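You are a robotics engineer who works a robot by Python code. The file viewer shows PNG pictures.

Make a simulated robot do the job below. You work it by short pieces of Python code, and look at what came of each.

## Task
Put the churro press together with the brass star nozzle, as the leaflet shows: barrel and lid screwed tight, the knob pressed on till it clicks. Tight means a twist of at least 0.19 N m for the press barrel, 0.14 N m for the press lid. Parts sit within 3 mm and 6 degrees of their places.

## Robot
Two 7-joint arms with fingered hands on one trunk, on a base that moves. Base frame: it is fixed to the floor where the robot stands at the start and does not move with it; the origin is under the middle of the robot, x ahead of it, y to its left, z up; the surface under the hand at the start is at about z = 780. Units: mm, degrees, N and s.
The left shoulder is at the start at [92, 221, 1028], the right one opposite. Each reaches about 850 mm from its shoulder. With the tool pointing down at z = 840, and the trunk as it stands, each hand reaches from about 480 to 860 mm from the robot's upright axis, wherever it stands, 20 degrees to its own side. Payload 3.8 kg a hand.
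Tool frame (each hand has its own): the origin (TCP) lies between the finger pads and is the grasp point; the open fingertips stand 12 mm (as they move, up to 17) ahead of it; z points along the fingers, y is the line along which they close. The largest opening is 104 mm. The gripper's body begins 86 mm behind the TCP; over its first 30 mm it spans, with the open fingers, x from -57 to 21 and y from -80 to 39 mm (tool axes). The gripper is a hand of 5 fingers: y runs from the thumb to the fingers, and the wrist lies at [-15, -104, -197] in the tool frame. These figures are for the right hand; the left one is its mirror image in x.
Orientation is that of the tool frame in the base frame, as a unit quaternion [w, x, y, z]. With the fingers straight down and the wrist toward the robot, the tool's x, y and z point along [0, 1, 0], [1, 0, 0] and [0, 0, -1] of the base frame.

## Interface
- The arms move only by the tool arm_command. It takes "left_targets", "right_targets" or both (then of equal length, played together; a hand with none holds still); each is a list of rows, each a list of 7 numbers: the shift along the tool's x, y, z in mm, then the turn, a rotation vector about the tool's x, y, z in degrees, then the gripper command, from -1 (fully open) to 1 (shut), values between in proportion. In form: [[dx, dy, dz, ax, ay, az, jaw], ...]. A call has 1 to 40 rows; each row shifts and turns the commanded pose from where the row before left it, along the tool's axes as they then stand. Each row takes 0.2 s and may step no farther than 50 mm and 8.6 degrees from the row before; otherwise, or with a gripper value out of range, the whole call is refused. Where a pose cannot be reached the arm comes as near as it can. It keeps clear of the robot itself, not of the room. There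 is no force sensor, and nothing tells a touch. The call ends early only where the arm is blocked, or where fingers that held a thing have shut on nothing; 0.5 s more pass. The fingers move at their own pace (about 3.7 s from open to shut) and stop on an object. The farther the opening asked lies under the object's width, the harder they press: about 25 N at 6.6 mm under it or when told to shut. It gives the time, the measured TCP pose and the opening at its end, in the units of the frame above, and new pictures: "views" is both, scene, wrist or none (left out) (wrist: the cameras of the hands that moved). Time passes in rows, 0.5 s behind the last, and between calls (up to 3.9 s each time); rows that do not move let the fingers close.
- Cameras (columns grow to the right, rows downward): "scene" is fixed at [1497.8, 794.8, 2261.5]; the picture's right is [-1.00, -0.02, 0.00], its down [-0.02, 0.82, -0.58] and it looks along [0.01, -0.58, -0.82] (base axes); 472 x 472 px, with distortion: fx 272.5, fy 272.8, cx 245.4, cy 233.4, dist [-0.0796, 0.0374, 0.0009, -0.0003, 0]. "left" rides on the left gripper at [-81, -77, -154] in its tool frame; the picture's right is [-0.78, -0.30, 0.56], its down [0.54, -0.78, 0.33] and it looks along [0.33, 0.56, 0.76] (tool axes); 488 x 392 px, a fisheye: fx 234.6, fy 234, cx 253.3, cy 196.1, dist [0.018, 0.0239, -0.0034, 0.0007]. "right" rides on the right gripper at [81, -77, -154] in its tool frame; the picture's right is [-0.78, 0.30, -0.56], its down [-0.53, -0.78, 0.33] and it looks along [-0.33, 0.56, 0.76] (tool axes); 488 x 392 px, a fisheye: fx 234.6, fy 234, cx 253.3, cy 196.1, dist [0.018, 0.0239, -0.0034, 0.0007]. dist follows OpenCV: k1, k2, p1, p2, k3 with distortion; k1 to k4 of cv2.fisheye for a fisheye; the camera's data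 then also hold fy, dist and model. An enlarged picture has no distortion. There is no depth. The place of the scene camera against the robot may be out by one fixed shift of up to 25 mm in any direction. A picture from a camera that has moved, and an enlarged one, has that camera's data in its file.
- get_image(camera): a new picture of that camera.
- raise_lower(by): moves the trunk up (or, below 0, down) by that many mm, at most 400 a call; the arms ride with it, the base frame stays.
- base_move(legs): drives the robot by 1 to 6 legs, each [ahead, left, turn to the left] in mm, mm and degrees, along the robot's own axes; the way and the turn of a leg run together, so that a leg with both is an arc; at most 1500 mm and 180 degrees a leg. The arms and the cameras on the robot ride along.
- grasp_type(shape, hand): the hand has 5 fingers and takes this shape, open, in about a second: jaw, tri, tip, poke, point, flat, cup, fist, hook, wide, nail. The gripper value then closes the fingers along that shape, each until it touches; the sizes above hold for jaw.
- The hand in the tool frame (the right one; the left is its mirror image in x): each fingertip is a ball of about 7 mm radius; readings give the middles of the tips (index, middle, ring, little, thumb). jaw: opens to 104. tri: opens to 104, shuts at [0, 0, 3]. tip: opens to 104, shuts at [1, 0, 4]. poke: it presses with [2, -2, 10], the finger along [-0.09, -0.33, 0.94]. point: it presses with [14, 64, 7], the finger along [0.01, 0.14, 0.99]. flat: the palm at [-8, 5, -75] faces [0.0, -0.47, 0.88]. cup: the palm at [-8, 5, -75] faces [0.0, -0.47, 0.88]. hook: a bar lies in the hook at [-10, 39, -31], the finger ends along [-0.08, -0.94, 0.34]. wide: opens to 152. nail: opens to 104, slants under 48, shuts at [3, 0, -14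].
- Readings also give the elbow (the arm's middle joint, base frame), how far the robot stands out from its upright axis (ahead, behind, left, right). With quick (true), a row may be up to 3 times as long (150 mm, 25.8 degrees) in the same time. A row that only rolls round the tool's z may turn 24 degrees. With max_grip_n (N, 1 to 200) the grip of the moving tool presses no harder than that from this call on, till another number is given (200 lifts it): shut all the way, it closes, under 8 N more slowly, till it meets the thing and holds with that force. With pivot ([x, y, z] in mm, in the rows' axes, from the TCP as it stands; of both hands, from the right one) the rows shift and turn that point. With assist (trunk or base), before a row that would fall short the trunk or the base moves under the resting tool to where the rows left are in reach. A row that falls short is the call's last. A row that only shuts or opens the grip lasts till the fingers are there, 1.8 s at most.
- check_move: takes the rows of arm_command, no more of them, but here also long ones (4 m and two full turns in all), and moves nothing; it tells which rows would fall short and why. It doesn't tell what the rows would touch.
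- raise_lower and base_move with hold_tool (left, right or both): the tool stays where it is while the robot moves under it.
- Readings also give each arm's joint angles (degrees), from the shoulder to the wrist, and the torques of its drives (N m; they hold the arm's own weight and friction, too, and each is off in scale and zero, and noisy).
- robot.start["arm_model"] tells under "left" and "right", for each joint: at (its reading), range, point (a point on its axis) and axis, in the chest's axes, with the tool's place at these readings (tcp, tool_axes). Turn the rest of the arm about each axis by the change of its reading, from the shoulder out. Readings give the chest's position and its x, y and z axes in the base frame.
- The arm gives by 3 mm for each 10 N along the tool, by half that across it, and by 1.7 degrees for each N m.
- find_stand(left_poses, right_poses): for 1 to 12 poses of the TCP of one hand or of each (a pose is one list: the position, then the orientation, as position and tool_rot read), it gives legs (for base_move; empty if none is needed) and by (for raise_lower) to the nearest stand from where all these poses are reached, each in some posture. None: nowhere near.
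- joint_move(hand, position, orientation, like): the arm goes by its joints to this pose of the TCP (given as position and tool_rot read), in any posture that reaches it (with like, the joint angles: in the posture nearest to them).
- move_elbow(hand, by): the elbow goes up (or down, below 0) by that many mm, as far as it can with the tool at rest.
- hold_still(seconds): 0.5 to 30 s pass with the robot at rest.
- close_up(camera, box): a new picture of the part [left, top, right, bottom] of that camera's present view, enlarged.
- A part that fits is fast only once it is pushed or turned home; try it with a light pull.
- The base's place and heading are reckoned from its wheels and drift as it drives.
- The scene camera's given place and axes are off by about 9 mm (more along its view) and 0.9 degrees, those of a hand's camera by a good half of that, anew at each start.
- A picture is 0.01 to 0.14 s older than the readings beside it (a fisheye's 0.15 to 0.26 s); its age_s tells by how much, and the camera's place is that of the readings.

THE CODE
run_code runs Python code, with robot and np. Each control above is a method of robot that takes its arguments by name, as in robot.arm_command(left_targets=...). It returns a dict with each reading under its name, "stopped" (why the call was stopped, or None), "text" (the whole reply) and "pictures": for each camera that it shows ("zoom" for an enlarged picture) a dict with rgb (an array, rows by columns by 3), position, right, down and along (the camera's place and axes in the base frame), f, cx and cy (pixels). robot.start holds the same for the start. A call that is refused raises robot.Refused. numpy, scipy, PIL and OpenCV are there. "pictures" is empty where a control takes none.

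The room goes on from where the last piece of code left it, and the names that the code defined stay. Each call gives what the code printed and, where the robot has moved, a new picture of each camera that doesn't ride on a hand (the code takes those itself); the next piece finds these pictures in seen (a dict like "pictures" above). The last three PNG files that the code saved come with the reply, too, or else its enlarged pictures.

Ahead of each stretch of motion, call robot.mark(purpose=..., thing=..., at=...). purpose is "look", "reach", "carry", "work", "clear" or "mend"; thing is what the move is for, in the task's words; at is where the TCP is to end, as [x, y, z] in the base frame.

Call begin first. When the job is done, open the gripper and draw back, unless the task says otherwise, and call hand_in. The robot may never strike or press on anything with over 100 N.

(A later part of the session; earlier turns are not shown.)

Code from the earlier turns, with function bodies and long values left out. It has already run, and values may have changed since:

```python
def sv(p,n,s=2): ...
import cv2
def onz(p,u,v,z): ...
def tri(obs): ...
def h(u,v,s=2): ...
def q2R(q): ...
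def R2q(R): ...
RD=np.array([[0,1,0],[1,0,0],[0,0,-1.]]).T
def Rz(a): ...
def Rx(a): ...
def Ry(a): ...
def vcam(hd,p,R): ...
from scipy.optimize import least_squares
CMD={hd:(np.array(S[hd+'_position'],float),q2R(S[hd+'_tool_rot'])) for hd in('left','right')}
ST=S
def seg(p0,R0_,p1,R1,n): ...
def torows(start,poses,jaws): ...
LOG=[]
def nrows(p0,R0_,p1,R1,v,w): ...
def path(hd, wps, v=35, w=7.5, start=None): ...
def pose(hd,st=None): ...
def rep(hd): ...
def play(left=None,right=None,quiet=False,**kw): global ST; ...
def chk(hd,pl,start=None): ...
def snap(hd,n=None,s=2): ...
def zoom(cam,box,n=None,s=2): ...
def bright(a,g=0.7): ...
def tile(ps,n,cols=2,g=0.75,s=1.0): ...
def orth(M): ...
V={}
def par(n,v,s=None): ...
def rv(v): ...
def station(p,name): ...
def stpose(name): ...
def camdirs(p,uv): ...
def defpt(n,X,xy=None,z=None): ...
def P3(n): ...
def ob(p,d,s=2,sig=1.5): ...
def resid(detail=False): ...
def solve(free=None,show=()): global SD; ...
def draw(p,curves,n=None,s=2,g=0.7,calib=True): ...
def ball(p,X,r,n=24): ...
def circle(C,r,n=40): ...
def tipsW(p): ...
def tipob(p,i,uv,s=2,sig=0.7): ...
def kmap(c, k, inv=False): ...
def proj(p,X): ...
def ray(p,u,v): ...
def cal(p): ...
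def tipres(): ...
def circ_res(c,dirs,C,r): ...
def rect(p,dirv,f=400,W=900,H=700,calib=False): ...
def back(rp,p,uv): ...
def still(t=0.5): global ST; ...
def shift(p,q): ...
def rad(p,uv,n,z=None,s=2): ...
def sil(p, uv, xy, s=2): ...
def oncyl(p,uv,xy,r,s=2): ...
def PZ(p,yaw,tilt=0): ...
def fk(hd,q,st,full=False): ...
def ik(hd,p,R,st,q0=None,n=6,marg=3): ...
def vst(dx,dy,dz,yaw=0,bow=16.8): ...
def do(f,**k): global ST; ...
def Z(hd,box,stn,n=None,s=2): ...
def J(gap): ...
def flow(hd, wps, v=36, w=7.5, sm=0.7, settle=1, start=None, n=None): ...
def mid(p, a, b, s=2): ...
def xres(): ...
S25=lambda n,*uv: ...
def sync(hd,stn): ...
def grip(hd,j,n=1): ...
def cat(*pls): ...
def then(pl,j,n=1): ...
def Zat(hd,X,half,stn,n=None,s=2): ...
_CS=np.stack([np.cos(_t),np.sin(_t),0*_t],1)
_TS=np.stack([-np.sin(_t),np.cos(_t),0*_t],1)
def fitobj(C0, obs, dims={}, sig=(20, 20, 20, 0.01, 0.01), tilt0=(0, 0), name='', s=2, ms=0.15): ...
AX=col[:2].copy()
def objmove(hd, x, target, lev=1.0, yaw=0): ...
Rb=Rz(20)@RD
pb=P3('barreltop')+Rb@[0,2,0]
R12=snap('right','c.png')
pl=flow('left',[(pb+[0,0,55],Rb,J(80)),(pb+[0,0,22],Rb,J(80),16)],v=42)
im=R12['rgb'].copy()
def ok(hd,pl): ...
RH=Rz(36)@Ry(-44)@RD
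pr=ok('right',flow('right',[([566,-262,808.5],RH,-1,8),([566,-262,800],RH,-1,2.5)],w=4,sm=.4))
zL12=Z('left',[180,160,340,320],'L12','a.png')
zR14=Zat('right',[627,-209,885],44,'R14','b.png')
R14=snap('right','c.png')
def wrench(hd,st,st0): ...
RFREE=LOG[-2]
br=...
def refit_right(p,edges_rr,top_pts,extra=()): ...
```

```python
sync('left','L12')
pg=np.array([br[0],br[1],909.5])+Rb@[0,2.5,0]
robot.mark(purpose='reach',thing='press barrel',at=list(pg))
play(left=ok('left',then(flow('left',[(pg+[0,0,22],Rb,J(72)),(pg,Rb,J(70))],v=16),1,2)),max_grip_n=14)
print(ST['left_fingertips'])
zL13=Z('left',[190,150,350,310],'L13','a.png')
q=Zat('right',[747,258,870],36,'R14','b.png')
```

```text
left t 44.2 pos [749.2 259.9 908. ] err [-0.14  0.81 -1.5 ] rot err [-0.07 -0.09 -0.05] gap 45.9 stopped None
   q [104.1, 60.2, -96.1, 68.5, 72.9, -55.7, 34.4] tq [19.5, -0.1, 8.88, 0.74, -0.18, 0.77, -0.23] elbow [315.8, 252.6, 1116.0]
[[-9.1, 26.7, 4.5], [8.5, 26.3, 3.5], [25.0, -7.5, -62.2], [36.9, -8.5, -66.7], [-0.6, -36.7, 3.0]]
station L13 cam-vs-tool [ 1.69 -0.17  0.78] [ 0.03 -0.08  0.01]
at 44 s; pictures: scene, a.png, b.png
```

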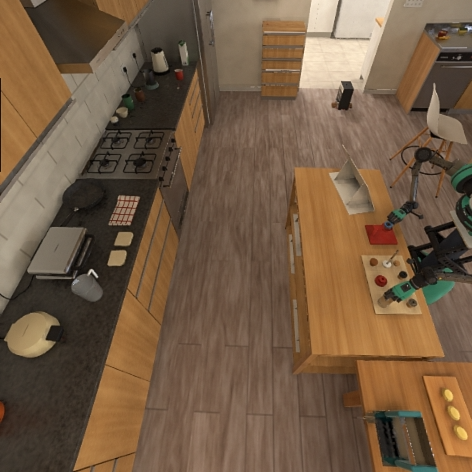

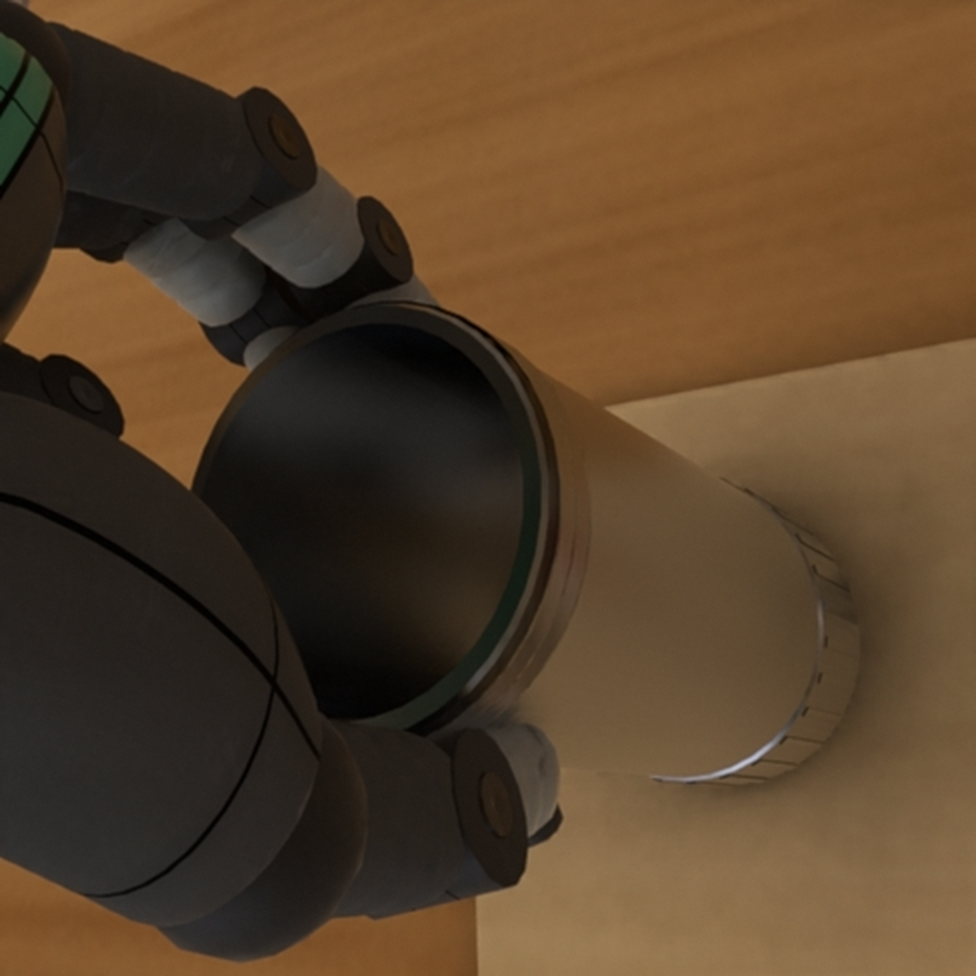

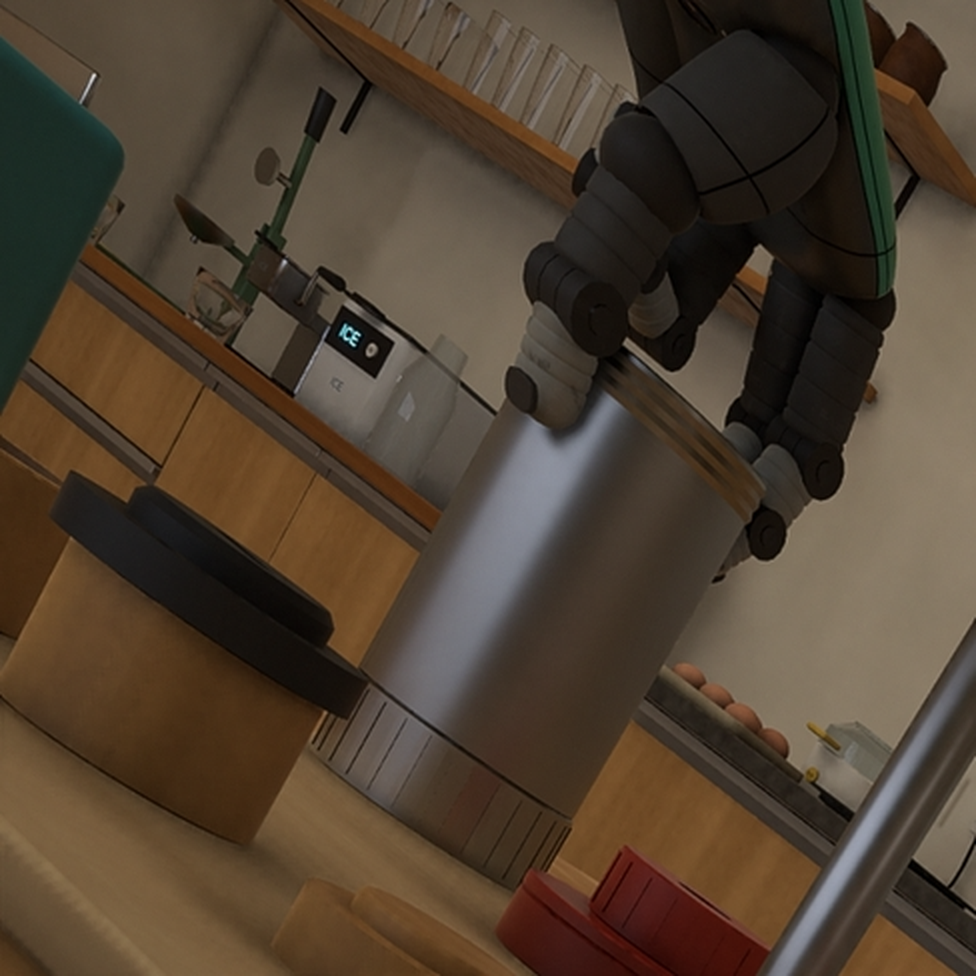

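```python
def turn(start,axis,ang,dz=0,step=7.5,jaw=1):
    p,R=start;n=int(np.ceil(abs(ang)/step));c=np.array([axis[0],axis[1],0]);out=[]
    for i in range(1,n+1):
        Q=Rz(ang*i/n);out.append((c+Q@(p-c)+[0,0,dz*i/n],Q@R))
    return out,[jaw]*n
def carry_barrel(y0):
    R=Rz(y0)@RD;pt=np.array([*AX,0])+R@[0,4,0]
    return flow('left',[(pg+[0,0,40],Rb,1,16),([738,150,1020],Rz(25)@RD,1),([738,-40,1050],Rz(25+(y0-25)*.3)@RD,1),(pt+[0,0,1050],R,1),(pt+[0,0,1030],R,1,12)],v=38),pt,R
for y0 in (50,65,80):
    pl,pt,R=carry_barrel(y0)
    t=turn((pt+[0,0,998],R),AX,-y0-160,step=15)
    print(y0,len(pl[0]),len(t[0]),chk('left',cat(pl,([(pt+[0,0,998],R)],[1]),t)).split('left fingertips')[0])
```

```text
50 21 14 every row is in reach

65 21 15 every row is in reach

80 21 16 every row is in reach
at 44 s; pictures: scene
```

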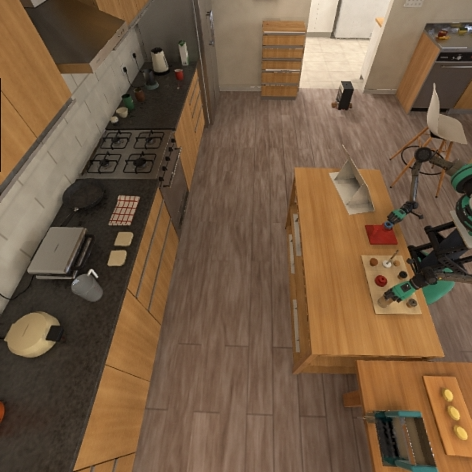

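```python
pl,pt,R=carry_barrel(70)
robot.mark(purpose='carry',thing='press barrel',at=list(pt+[0,0,1000]))
play(left=ok('left',pl));print(ST['left_fingertips']);rep('right')
zL14=Z('left',[230,180,380,330],'L14','a.png')
zR15=Zat('right',[627,-209,905],46,'R14','b.png')
zR15b=Zat('right',[627,-209,975],75,'R14','c.png')
```

```text
left t 48.6 pos [ 628.4 -204.8 1030.2] err [-0.11  0.9   0.2 ] rot err [ 0.23 -0.04  0.19] gap 45.1 stopped None
   q [129.9, -1.4, -109.6, 68.6, 96.7, -109.1, 129.4] tq [21.68, 3.91, 7.14, -3.63, -0.49, -0.91, -0.18] elbow [407.6, -20.3, 1242.8]
[[-9.1, 26.7, 4.5], [8.5, 26.3, 3.5], [24.6, -5.1, -66.0], [36.8, -5.6, -69.8], [-0.6, -36.7, 3.0]]
right t 48.6 pos [ 565.9 -259.5  804.7] err [-0.1  2.5  4.7] rot err [ 0.26 -0.12 -0.01] gap 0.0 stopped None
   q [-66.0, 143.7, 25.4, 123.3, -48.4, -64.3, 144.3] tq [7.56, 1.74, 0.31, 0.25, 0.61, 0.81, -0.16] elbow [391.1, -589.1, 1141.8]
station L14 cam-vs-tool [1.37 0.3  0.54] [-0.01 -0.12 -0.03]
at 49 s; pictures: scene, a.png, b.png, c.png
```

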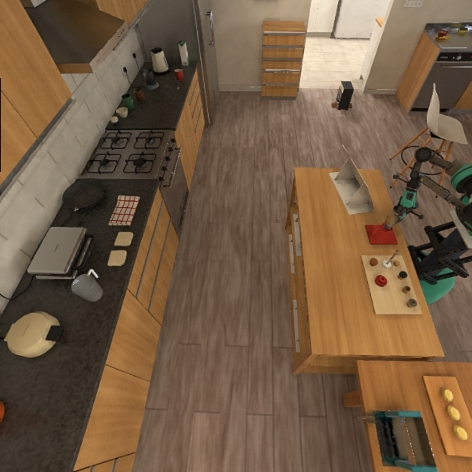

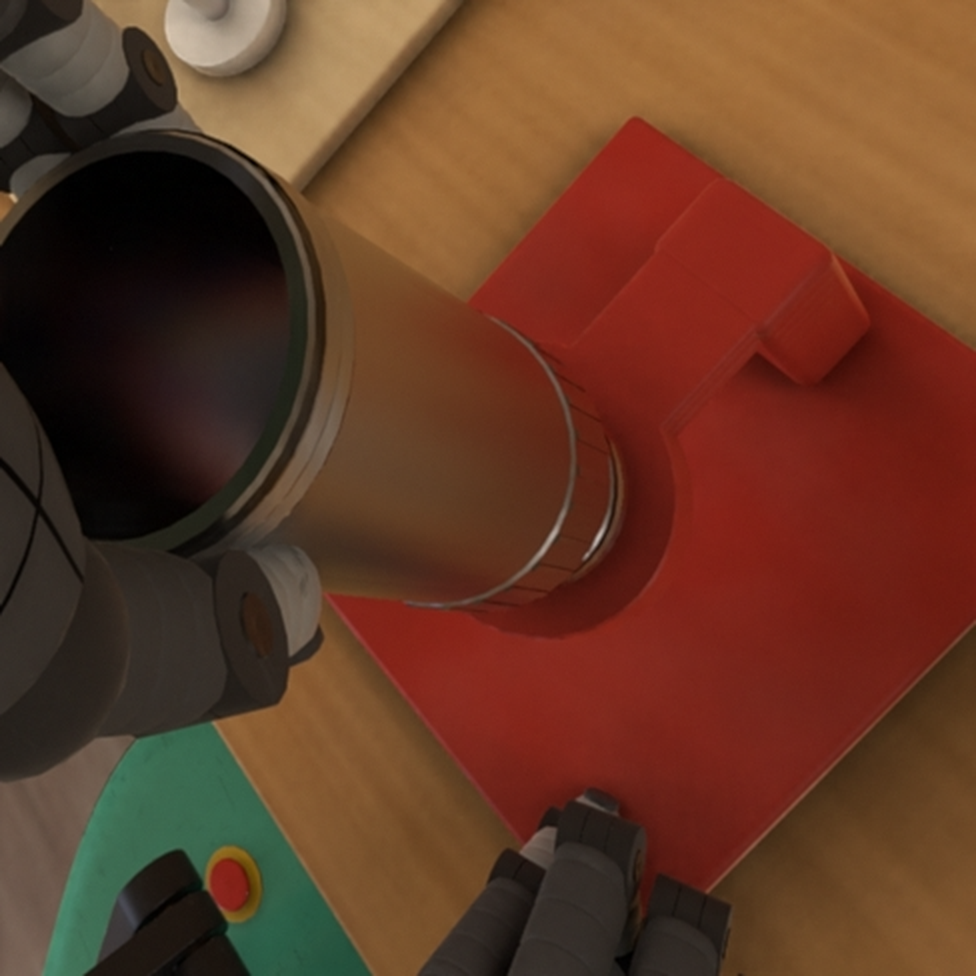

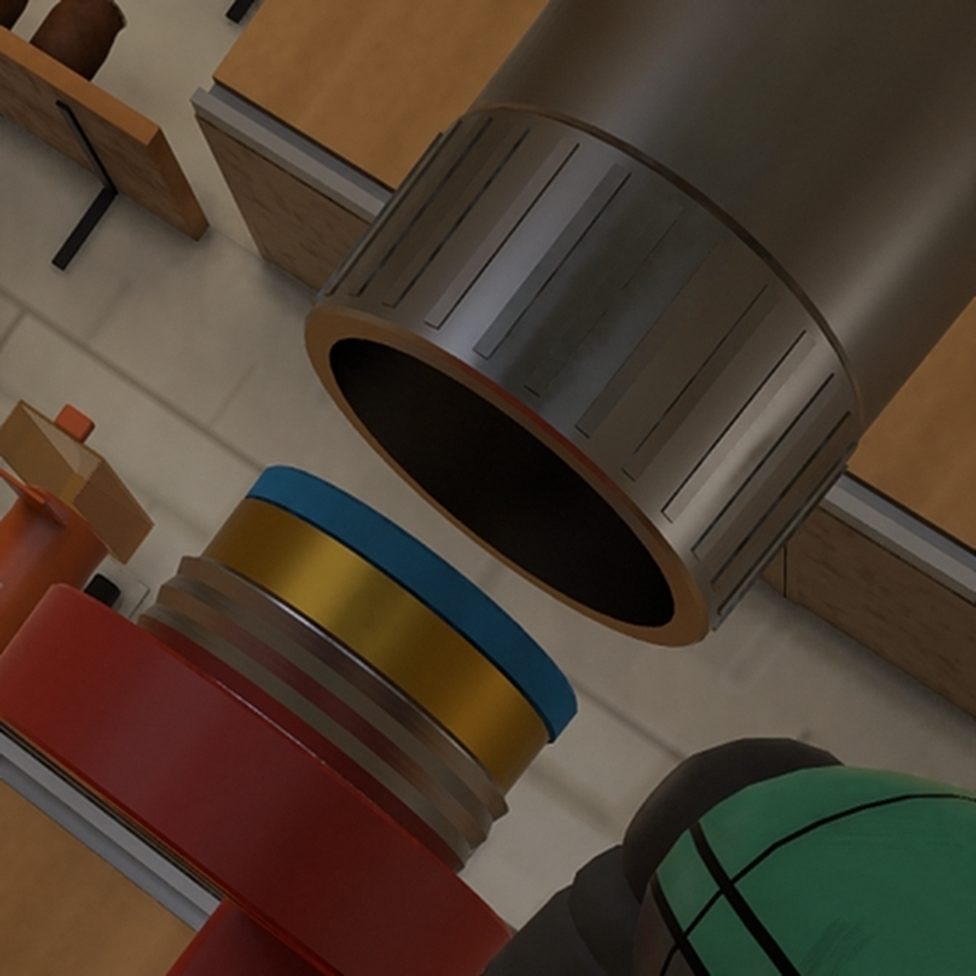

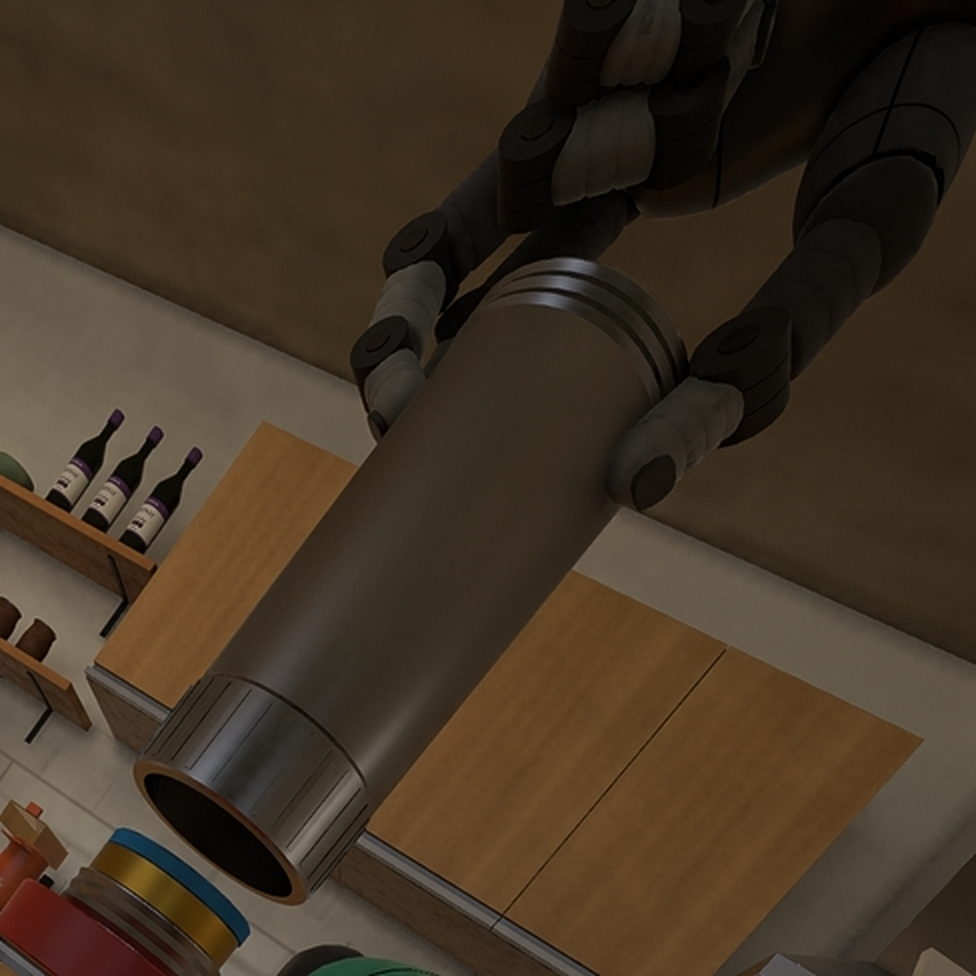

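```python
for q in (zR15,zR15b): station(q,'R15')
zL14b=Z('left',[280,215,350,285],'L14','a.png')
col=fitobj([*AX,888],[(zR15,None,'rf',[(232,518),(207,552),(537,755),(510,787)]),(zR15,8,'rf',[(260,498),(330,535),(430,606),(510,683),(545,725)]),
  (zL14,-12,'rr',[(668,450),(676,500),(665,560),(635,603),(595,629),(550,637),(500,629)]),(zR15,None,'rr',[(40,600),(5,645)])],dict(rf=(22.3,.15),rr=(33.6,.2)),sig=(20,20,.5,.01,.01),name='collar')
bx=fitobj([*AX,912],[(zR15,0,'rb',[(329,355),(355,337),(420,358),(500,407),(590,487),(660,573),(675,612),(655,627),(590,610),(500,550),(410,471),(345,396)]),
 (zR15b,None,'ro',[(355,470),(290,557),(225,648),(610,520),(510,640),(400,782)]),
 (zL14,None,'ro',[(320,213),(400,260),(465,299),(330,591),(395,600)]),
 (zL14,135,'ri',[(5,247),(70,179),(165,150),(240,190),(285,270),(291,335),(260,435),(200,505),(130,539)])],dict(rb=(25.5,1),ro=(28.5,.3),ri=(25.3,.2)),sig=(20,20,20,4,4),name='barrel')
print(col[:2]-bx[:2],stpose('L14')[0],wrench('right',ST,RFREE))
```

```text
station R15 cam-vs-tool [1.37 0.36 0.76] [-0.   -0.11 -0.18]
collar C [ 626.91 -208.8   888.59] +- [0.16 0.13 0.09] tilt [0. 0.] +- [0.01 0.01] {'rf': 22.28, 'rr': 33.15} rms [0.47, 0.11, 0.24, 0.84]
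barrel C [ 627.65 -209.01  915.49] +- [0.16 0.1  0.07] tilt [0.52 1.16] +- [0.07 0.09] {'rb': 24.88, 'ro': 28.21, 'ri': 24.64} rms [0.17, 0.54, 0.53, 0.3]
[-0.74  0.21] [ 629.09 -204.65 1030.47] [0.59 2.42 9.55]
at 49 s; pictures: a.png
```

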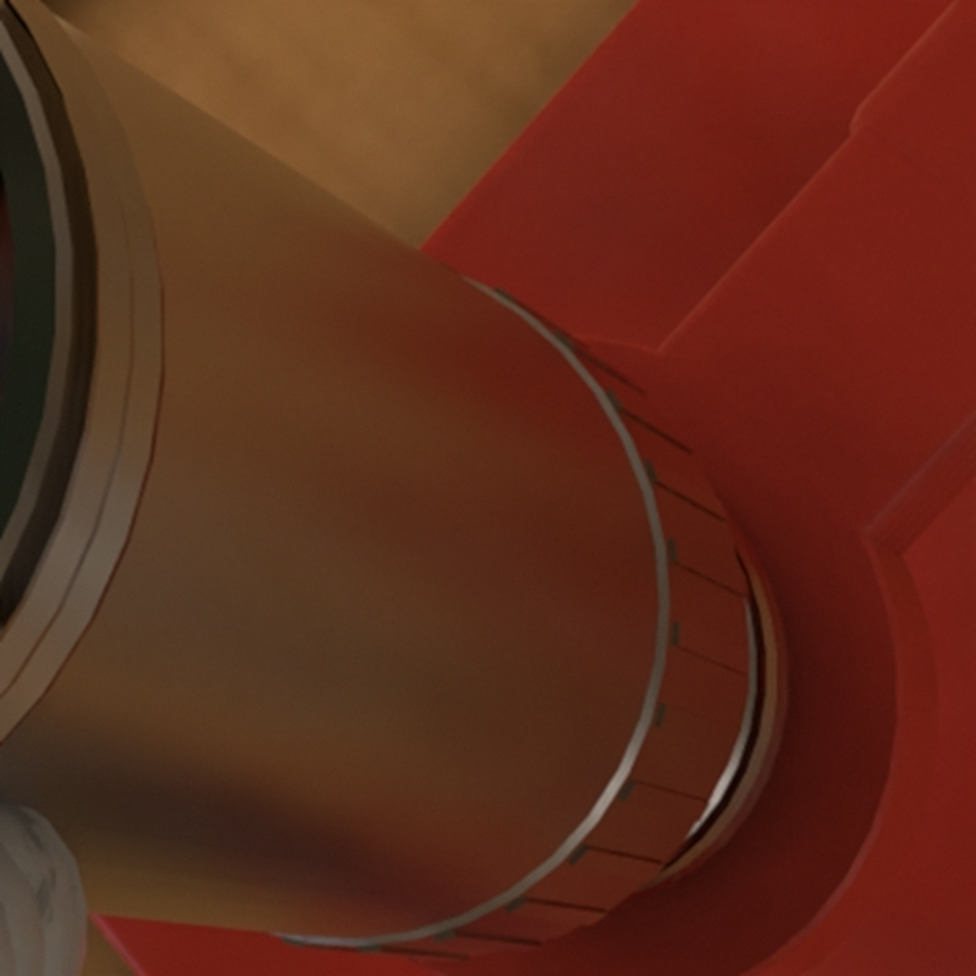

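```python
def fitmulti(objs,ms=0.15):
    # objs: name -> dict(C,obs,dims,sig)
    stns=sorted({o[0]['st'] for d in objs.values() for o in d['obs']}-{'scene'})
    x0=[];sg=[];sl={}
    for n,d in objs.items():
        dims=d.get('dims',{});a=len(x0);C=list(d['C'])+[0,0]
        x0+=C[:5]+[v[0] for v in dims.values()];sg+=list(d.get('sig',(20,20,20,.01,.01)))+[v[1] for v in dims.values()];sl[n]=slice(a,len(x0))
        d['pre']=[kmap(camdirs(o[0],[h(*u,o[4] if len(o)>4 else 2) for u in o[3]]),V['k_'+o[0]['hand']],True) for o in d['obs']]
    for s in stns:
        a=len(x0);x0+=[0]*6;sg+=[.8,.8,.8,.12,.12,.12];sl[s]=slice(a,len(x0))
    x0=np.array(x0,float);sg=np.array(sg,float)
    def res(X):
        for s in stns: V['s_'+s]=X[sl[s]].copy()
        out={}
        for n,d in objs.items():
            x=X[sl[n]];D=dict(zip(d.get('dims',{}),x[5:]));R=rv([x[3],x[4],0]);a=R[:,2];out[n]=[]
            for ob_,dc in zip(d['obs'],d['pre']):
                c=cal(ob_[0]);o=c['position'];ds=dc@np.stack([c['right'],c['down'],c['along']]);dz=D.get(ob_[1],ob_[1]);r=D.get(ob_[2],ob_[2])
                if dz is None:
                    nn=np.cross(ds,a);nn/=np.linalg.norm(nn,axis=1)[:,None];e=np.abs(nn@(x[:3]-o))-r
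                elif r==0: e=np.cross(ds,x[:3]+a*dz-o).ravel()
                else:
                    Q=x[:3]+a*dz+r*_CS@R.T-o;k=np.argmin((Q*Q).sum(1)[:,None]-(Q@ds.T)**2,0)
                    nn=np.cross(ds,_TS[k]@R.T);nn/=np.linalg.norm(nn,axis=1)[:,None];e=(Q[k]*nn).sum(1)
                out[n].append(e)
        return out
    f=lambda X:np.concatenate([np.concatenate(sum(res(X).values(),[]))/ms,(X-x0)/sg])
    so=least_squares(f,x0,loss='soft_l1',f_scale=2.5,x_scale='jac');X=so.x;cov=np.linalg.pinv(so.jac.T@so.jac);sd=np.sqrt(np.diag(cov));r=res(X)
    for n,d in objs.items():
        x=X[sl[n]];print(n,'C',x[:3],'tilt',x[3:5],'+-',sd[sl[n]][3:5],{k:round(float(v),2) for k,v in zip(d.get('dims',{}),x[5:])},'rms',[round(float(np.sqrt((e**2).mean())),2) for e in r[n]])
    for s in stns: print('  ',s,X[sl[s]])
    ns=list(objs)
    if len(ns)>1:
        A=np.zeros((3,len(X)));i,j=sl[ns[0]].start,sl[ns[1]].start
        for k in range(3): A[k,i+k]=1;A[k,j+k]=-1
        print('  diff',A@X,'+-',np.sqrt(np.diag(A@cov@A.T)))
    return [X[sl[n]] for n in objs]
col,bx=fitmulti(dict(collar=dict(C=[*AX,888],obs=[(zR15,None,'rf',[(230,518),(205,552),(537,755),(510,787)]),(zR15,8,'rf',[(260,498),(330,535),(430,606),(510,683),(545,725)]),
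  (zL14,-12,'rr',[(668,450),(676,500),(665,560),(635,603),(595,629),(550,637),(500,629)])],dims=dict(rf=(22.3,.15),rr=(33.4,.3)),sig=(1,1,.5,.01,.01)),
 barrel=dict(C=[*AX,912],obs=[(zR15,0,'ri',[(329,355),(355,337),(420,358),(500,407),(590,487),(660,573),(675,612),(655,627),(590,610),(500,550),(410,471),(345,396)]),
 (zR15b,None,'ro',[(355,470),(290,557),(225,648),(610,520),(510,640),(400,782)]),
 (zL14,None,'ro',[(320,213),(400,260),(465,299),(330,591),(395,600)]),(zL14b,None,'ro',[(100,47),(250,143),(420,248),(100,916),(260,931)]),
 (zL14,'H','ri',[(5,247),(70,179),(165,150),(240,190),(285,270),(291,335),(260,435),(200,505),(130,539)])],dims=dict(ro=(28.5,.3),ri=(25.2,.3),H=(135,.7)),sig=(20,20,20,4,4))))
print(stpose('L14')[0])
```

```text
collar C [ 626.55 -208.97  887.73] tilt [0. 0.] +- [0.01 0.01] {'rf': 22.24, 'rr': 32.91} rms [0.06, 0.12, 0.12]
barrel C [ 627.23 -208.82  914.58] tilt [0.19 0.93] +- [0.12 0.13] {'ro': 28.31, 'ri': 24.97, 'H': 134.44} rms [0.2, 0.34, 0.35, 0.17, 0.23]
   L14 [-0.1  -0.55  1.31  0.07 -0.05 -0.  ]
   R15 [ 0.48  0.23 -0.44 -0.2   0.07 -0.  ]
  diff [ -0.68  -0.15 -26.85] +- [0.2  0.14 0.12]
[ 628.98 -205.2  1031.78]
at 49 s; pictures: none, as the robot has not moved
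```

```python
sync('left','L14');LFREE=LOG[-1]
AXb=col[:2].copy()
p1,R1_=objmove('left',bx,[*AXb,904]);p2=p1+[0,0,-18.5]
robot.mark(purpose='carry',thing='press barrel',at=list(p2))
play(left=ok('left',flow('left',[(p1,R1_,1,8),(p1+[0,0,-12],R1_,1,7),(p2,R1_,1,3)],sm=.5)))
print(ST['left_fingertips'],wrench('left',ST,LFREE))
zL15=Z('left',[230,180,380,330],'L15','a.png')
def RZ(X,half,stn,n=None):
    u,v=proj(cal(R14),X)[0];return Z('right',[u-half,v-half,u+half,v+half],stn,n)
zR16=RZ([627,-209,895],42,'R16','b.png')
print(stpose('L15')[0],CMD['left'][0])
```

```text
left t 50.3 pos [ 627.2 -204.  1001.6] err [ 0.81  0.96 -1.1 ] rot err [-0.17  0.05  0.24] gap 45.2 stopped None
   q [127.6, -0.4, -110.2, 72.2, 95.2, -106.9, 133.3] tq [21.31, 3.09, 7.74, -2.61, -0.35, -0.08, -0.18] elbow [412.7, -12.0, 1233.0]
[[-9.8, 27.5, 4.0], [8.5, 26.3, 3.5], [24.6, -5.1, -66.0], [36.8, -5.6, -69.8], [-0.6, -36.7, 3.0]] [-0.94  3.22  1.63]
station L15 cam-vs-tool [ 0.81 -0.14 -0.04] [-0.01 -0.02 -0.2 ]
station R16 cam-vs-tool [1.4  0.39 0.72] [ 0.08 -0.13 -0.04]
[ 627.6  -204.07 1001.58] [ 626.39 -204.96 1002.7 ]
at 50 s; pictures: scene, a.png, b.png
```

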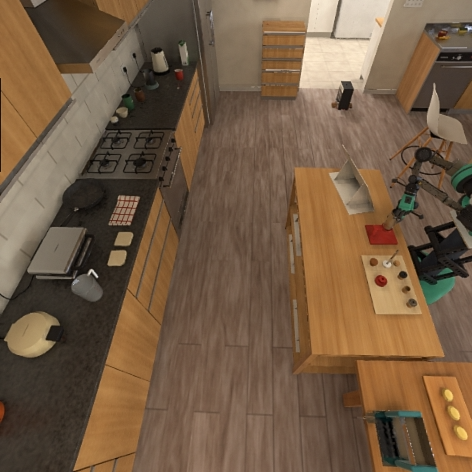

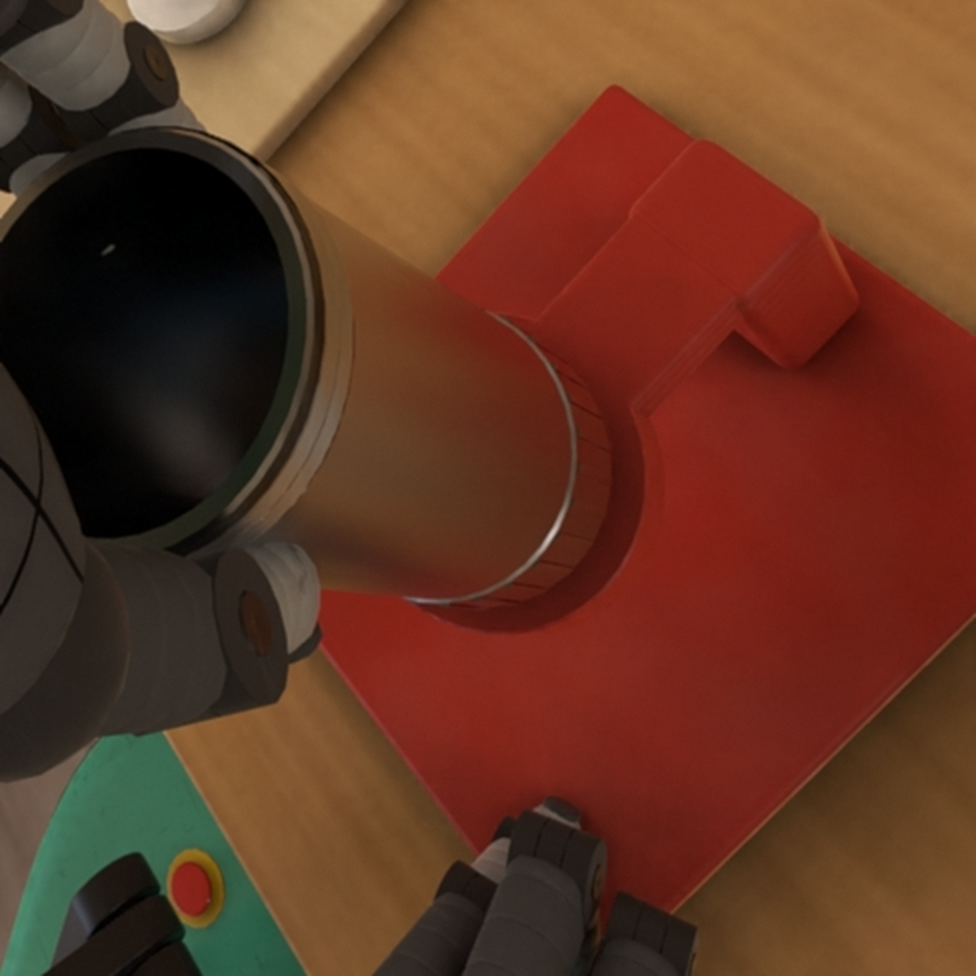

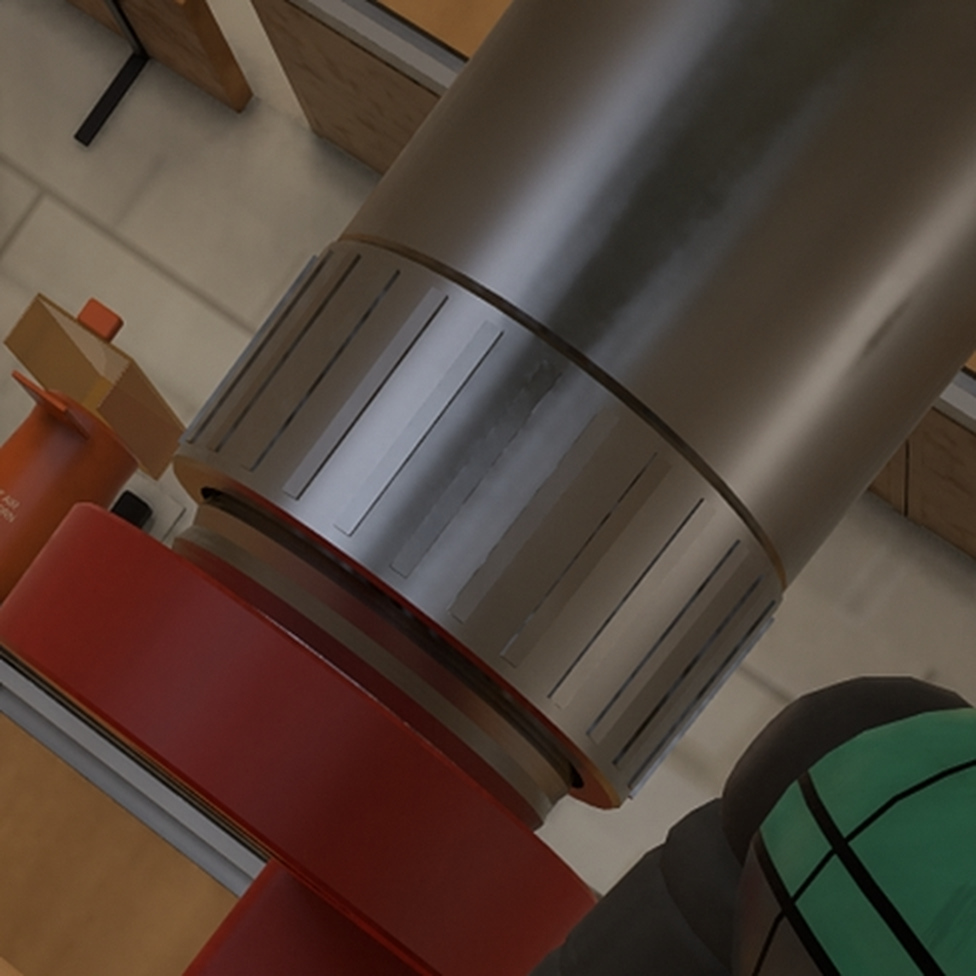

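```python
print([sil(zR16,u,AXb) for u in [(171,462),(620,808),(78,504)]])
LB0=LOG[-1]
p,R=CMD['left'];s0=(p+[0,0,-2.5],R)
robot.mark(purpose='work',thing='press barrel',at=list(p+[0,0,-6]))
pl=cat(([(p+[0,0,-1.3],R),s0],[1,1]),turn(s0,AXb,-70,-.7,step=7))
play(left=ok('left',then(pl,1,1)))
print(ST['left_fingertips'],wrench('right',ST,RFREE))
zL16=Z('left',[230,180,380,330],'L16','a.png')
zR17=RZ([627,-209,895],42,'R17','b.png')
print(stpose('L16')[0],CMD['left'][0])
```

```text
[(28.5, 884.9), (29.3, 885.3), (33.5, 876.0)]
left t 53.1 pos [ 631.8 -206.7 1000.3] err [1.54 0.75 0.8 ] rot err [-0.07 -0.11 -0.01] gap 45.5 stopped None
   q [129.9, 24.3, -107.7, 101.8, 77.9, -70.3, 81.2] tq [17.0, -0.04, 8.29, -1.16, -0.11, 0.6, -0.28] elbow [394.2, 108.8, 1238.5]
[[-9.9, 26.6, 3.0], [8.5, 26.3, 3.5], [24.6, -5.1, -66.0], [36.8, -5.6, -69.8], [-1.6, -37.4, 3.1]] [0.78 2.01 9.38]
station L16 cam-vs-tool [ 0.16 -0.95  0.47] [0.02 0.05 0.08]
station R17 cam-vs-tool [1.38 0.28 0.75] [ 0.09 -0.11 -0.05]
[ 631.88 -207.17 1000.53] [ 630.26 -207.45  999.5 ]
at 53 s; pictures: scene, a.png, b.png
```

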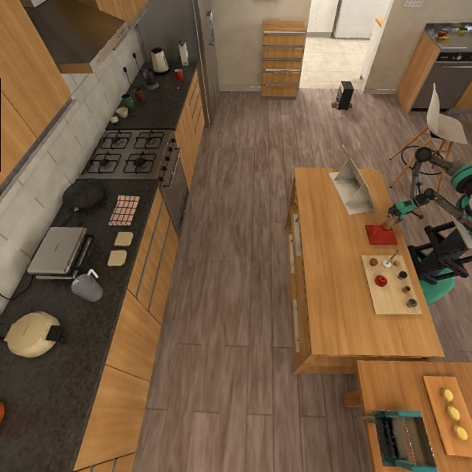

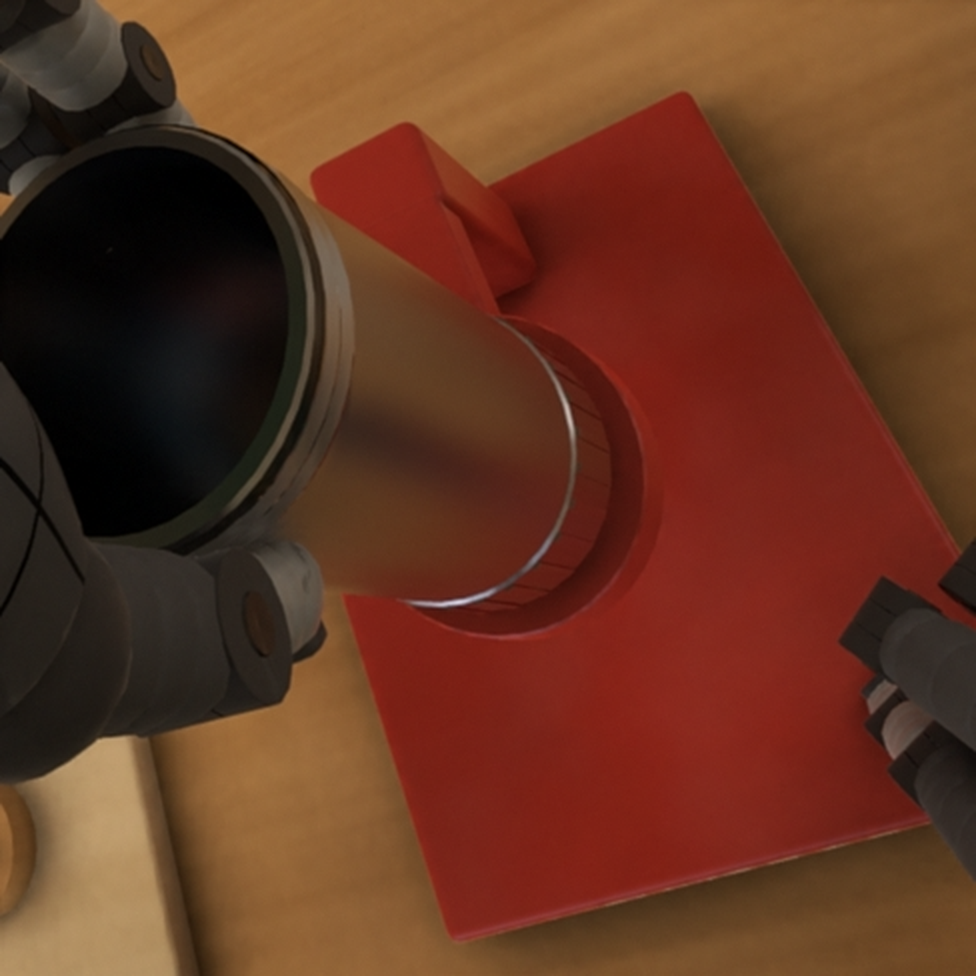

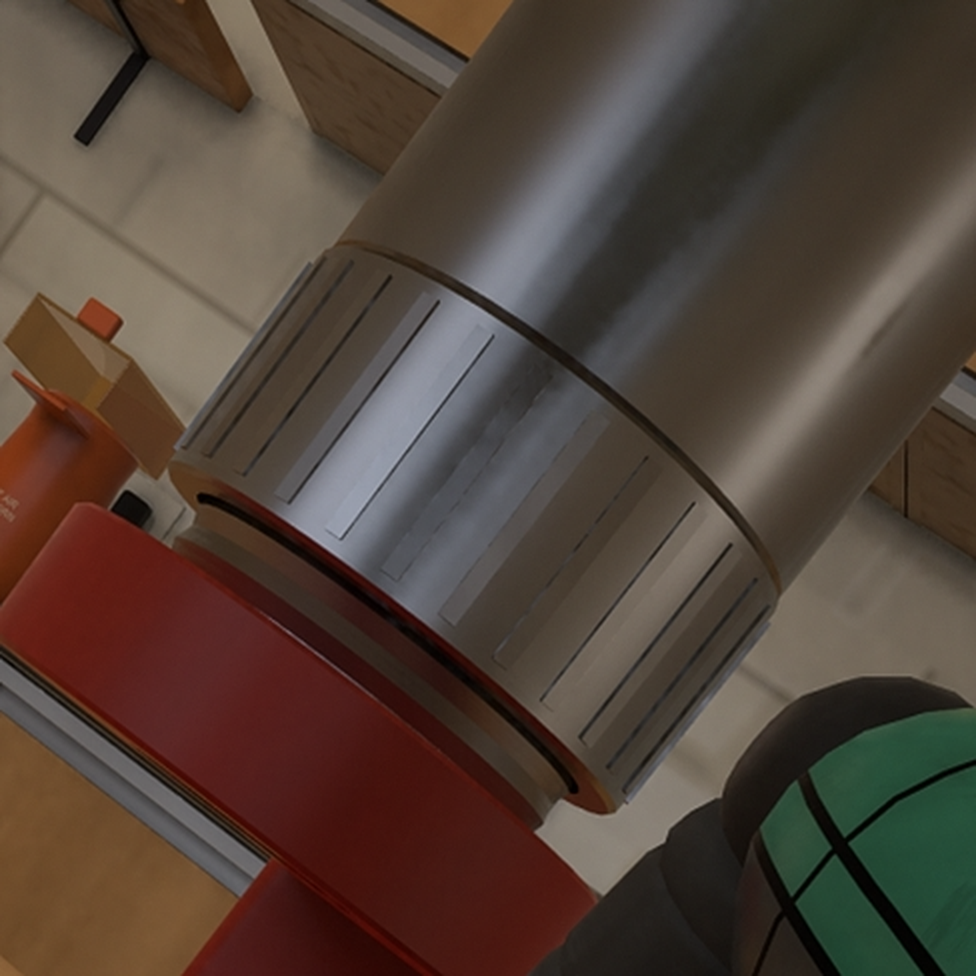

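```python
print([sil(zR17,u,AXb) for u in [(166,468),(613,813),(78,504)]])
pl=turn(CMD['left'],AXb,-140,-1.5,step=8.3)
play(left=ok('left',then(pl,1,1)))
print(ST['left_fingertips'],wrench('right',ST,RFREE))
zL17=Z('left',[230,180,380,330],'L17','a.png')
zR18=RZ([627,-209,895],42,'R18','b.png')
print(stpose('L17')[0],CMD['left'][0])
```

```text
[(28.5, 884.1), (29.1, 884.4), (33.5, 875.9)]
left t 56.8 pos [ 625.  -213.6  999.8] err [ 0.32 -1.08  1.8 ] rot err [-0.43 -0.11 -0.07] gap 45.5 stopped None
   q [106.2, 4.5, -82.6, 40.9, 125.8, -106.2, -94.8] tq [21.69, 1.3, 4.77, 0.68, 0.24, -0.74, -0.18] elbow [441.7, 10.7, 1139.9]
[[-9.9, 26.6, 3.0], [8.5, 26.3, 3.5], [24.6, -5.1, -66.0], [36.8, -5.6, -69.8], [-0.4, -36.7, 2.9]] [1.38 3.14 8.95]
station L17 cam-vs-tool [-0.29 -0.66 -1.59] [ 0.04  0.09 -0.09]
station R18 cam-vs-tool [1.4  0.41 0.77] [ 0.08 -0.05 -0.14]
[ 624.85 -213.93  999.  ] [ 624.68 -212.52  998.  ]
at 57 s; pictures: scene, a.png, b.png
```

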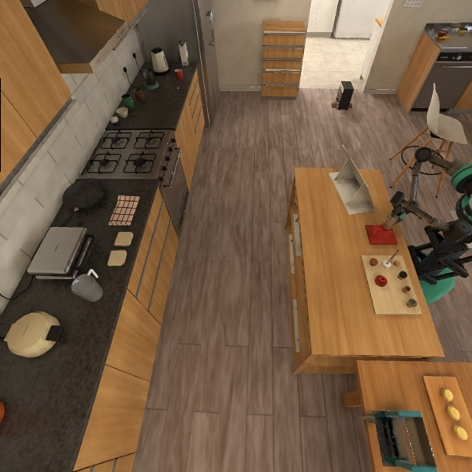

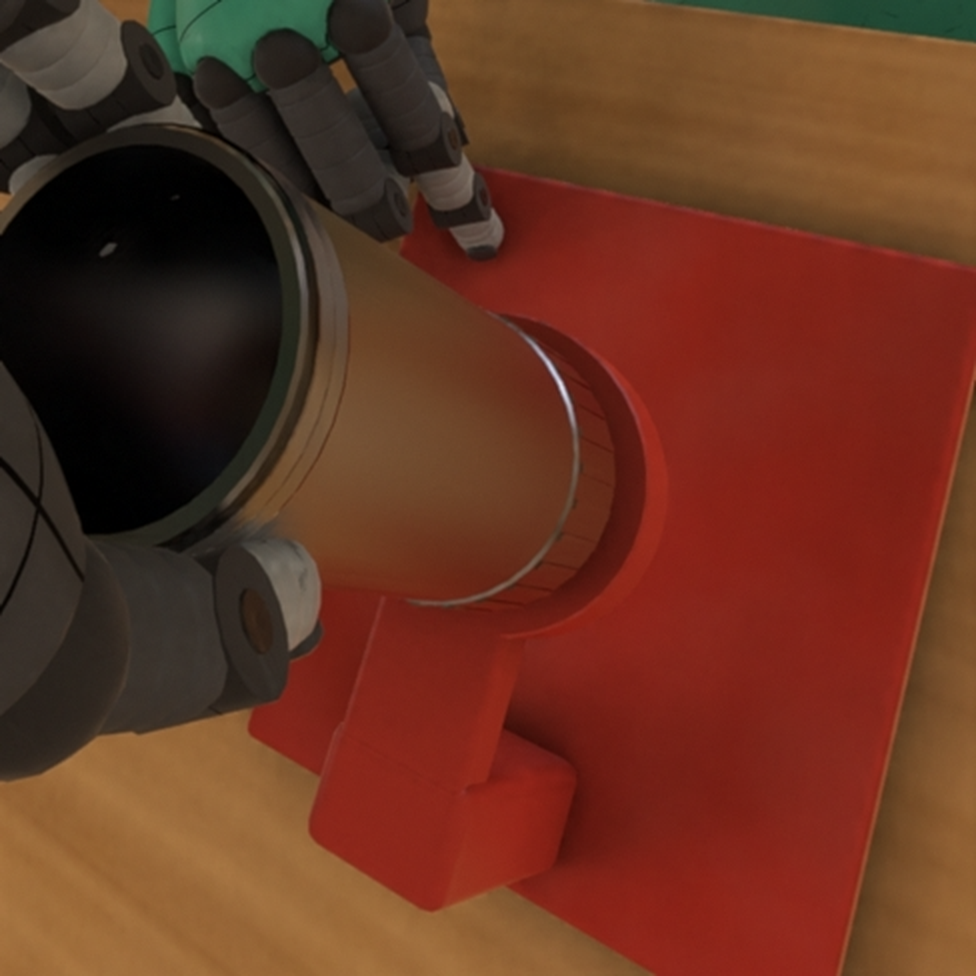

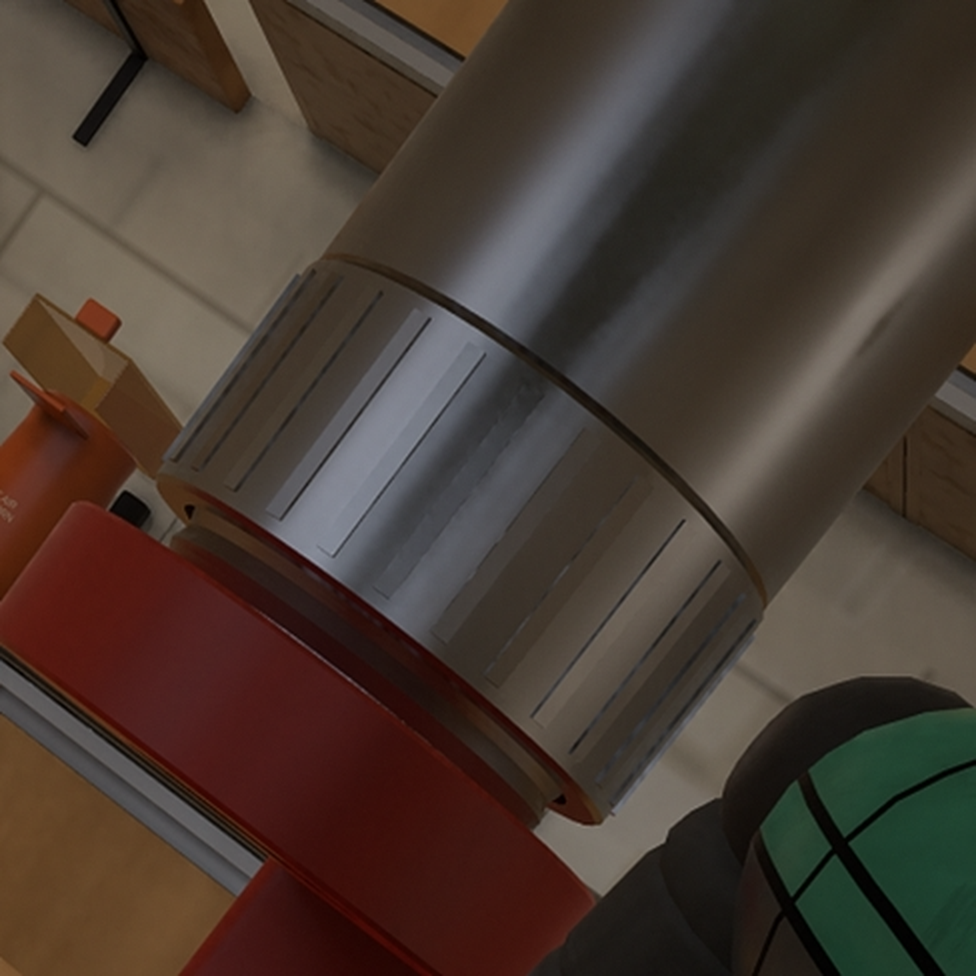

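```python
print([sil(zR18,u,AXb) for u in [(155,481),(601,824),(76,503)]])
def roll(hd,axis,ang,jaw,step=15,pre=(),post=(),**kw):
    # turn by ang (about base z) round a vertical axis with rows that only roll
    p,R=CMD[hd];n=int(np.ceil(abs(ang)/step));w=np.array([.5]+[1]*(n-1)+[.5]);w=w/w.sum()
    piv=R.T@(np.array([axis[0],axis[1],p[2]])-p)
    rows=[[0,0,0,0,0,0,float(j)] for j in pre]+[[0,0,0,0,0,float(-ang*k),float(jaw)] for k in w]+[[0,0,0,0,0,0,float(j)] for j in post]
    R2=R@Rz(-ang);ok(hd,turn(CMD[hd],axis,ang,0,step))
    do(robot.arm_command,**{hd+'_targets':rows},pivot=[float(x) for x in piv],**kw)
    CMD[hd]=(p+R@piv-R2@piv,R2);rep(hd)
    if ST['stopped'] or 'out of reach' in ST['text']: print(ST['text'])
p,R=CMD['left'];print('tool z',R[:,2]*57.3)
# true pose of the tool matters for the regrip: shift the bookkeeping by the mean drift seen so far
robot.mark(purpose='work',thing='press barrel',at=[628,-205,997])
play(left=grip('left',J(76)),quiet=True);print(ST['left_finger_gap'],ST['left_position'])
qq=RZ([627,-209,895],42,'R18');print(shift(zR18,qq))
roll('left',AXb,220,J(76))
zL18=Z('left',[190,150,350,310],'L18','a.png')
zR19=RZ([627,-209,950],72,'R19','b.png');print(stpose('L18'),CMD['left'][0],ST['left_fingertips'])
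```

```text
[(28.5, 882.6), (29.1, 882.9), (33.5, 876.0)]
tool z [ -0.99   0.46 -57.29]
77.0 [626.2, -211.9, 994.8]
((0.2911493877927285, 0.1332704310428312), 0.7317346129760742)
left t 62.1 pos [ 626.6 -204.6  996.3] err [ 0.9   0.45 -1.74] rot err [-0.38 -0.07 -0.16] gap 76.9 stopped None
   q [123.4, -3.5, -108.2, 63.7, 96.1, -113.0, 137.9] tq [21.32, 3.58, 6.0, -2.16, -0.31, -0.64, -0.29] elbow [416.7, -29.6, 1214.1]
station L18 cam-vs-tool [-0.62 -1.26  1.22] [-0.13  0.01  0.  ]
station R19 cam-vs-tool [1.42 0.31 0.78] [ 0.01 -0.1  -0.06]
(array([ 626.29, -205.23,  996.91]), array([[-0.98,  0.17, -0.02],
       [ 0.17,  0.98,  0.  ],
       [ 0.02, -0.  , -1.  ]])) [ 625.7  -205.05  998.04] [[-8.2, 44.9, 4.8], [9.1, 45.0, 4.5], [25.1, -6.6, -54.9], [37.0, -8.0, -61.9], [-0.3, -46.0, 2.5]]
at 62 s; pictures: scene, a.png, b.png
```

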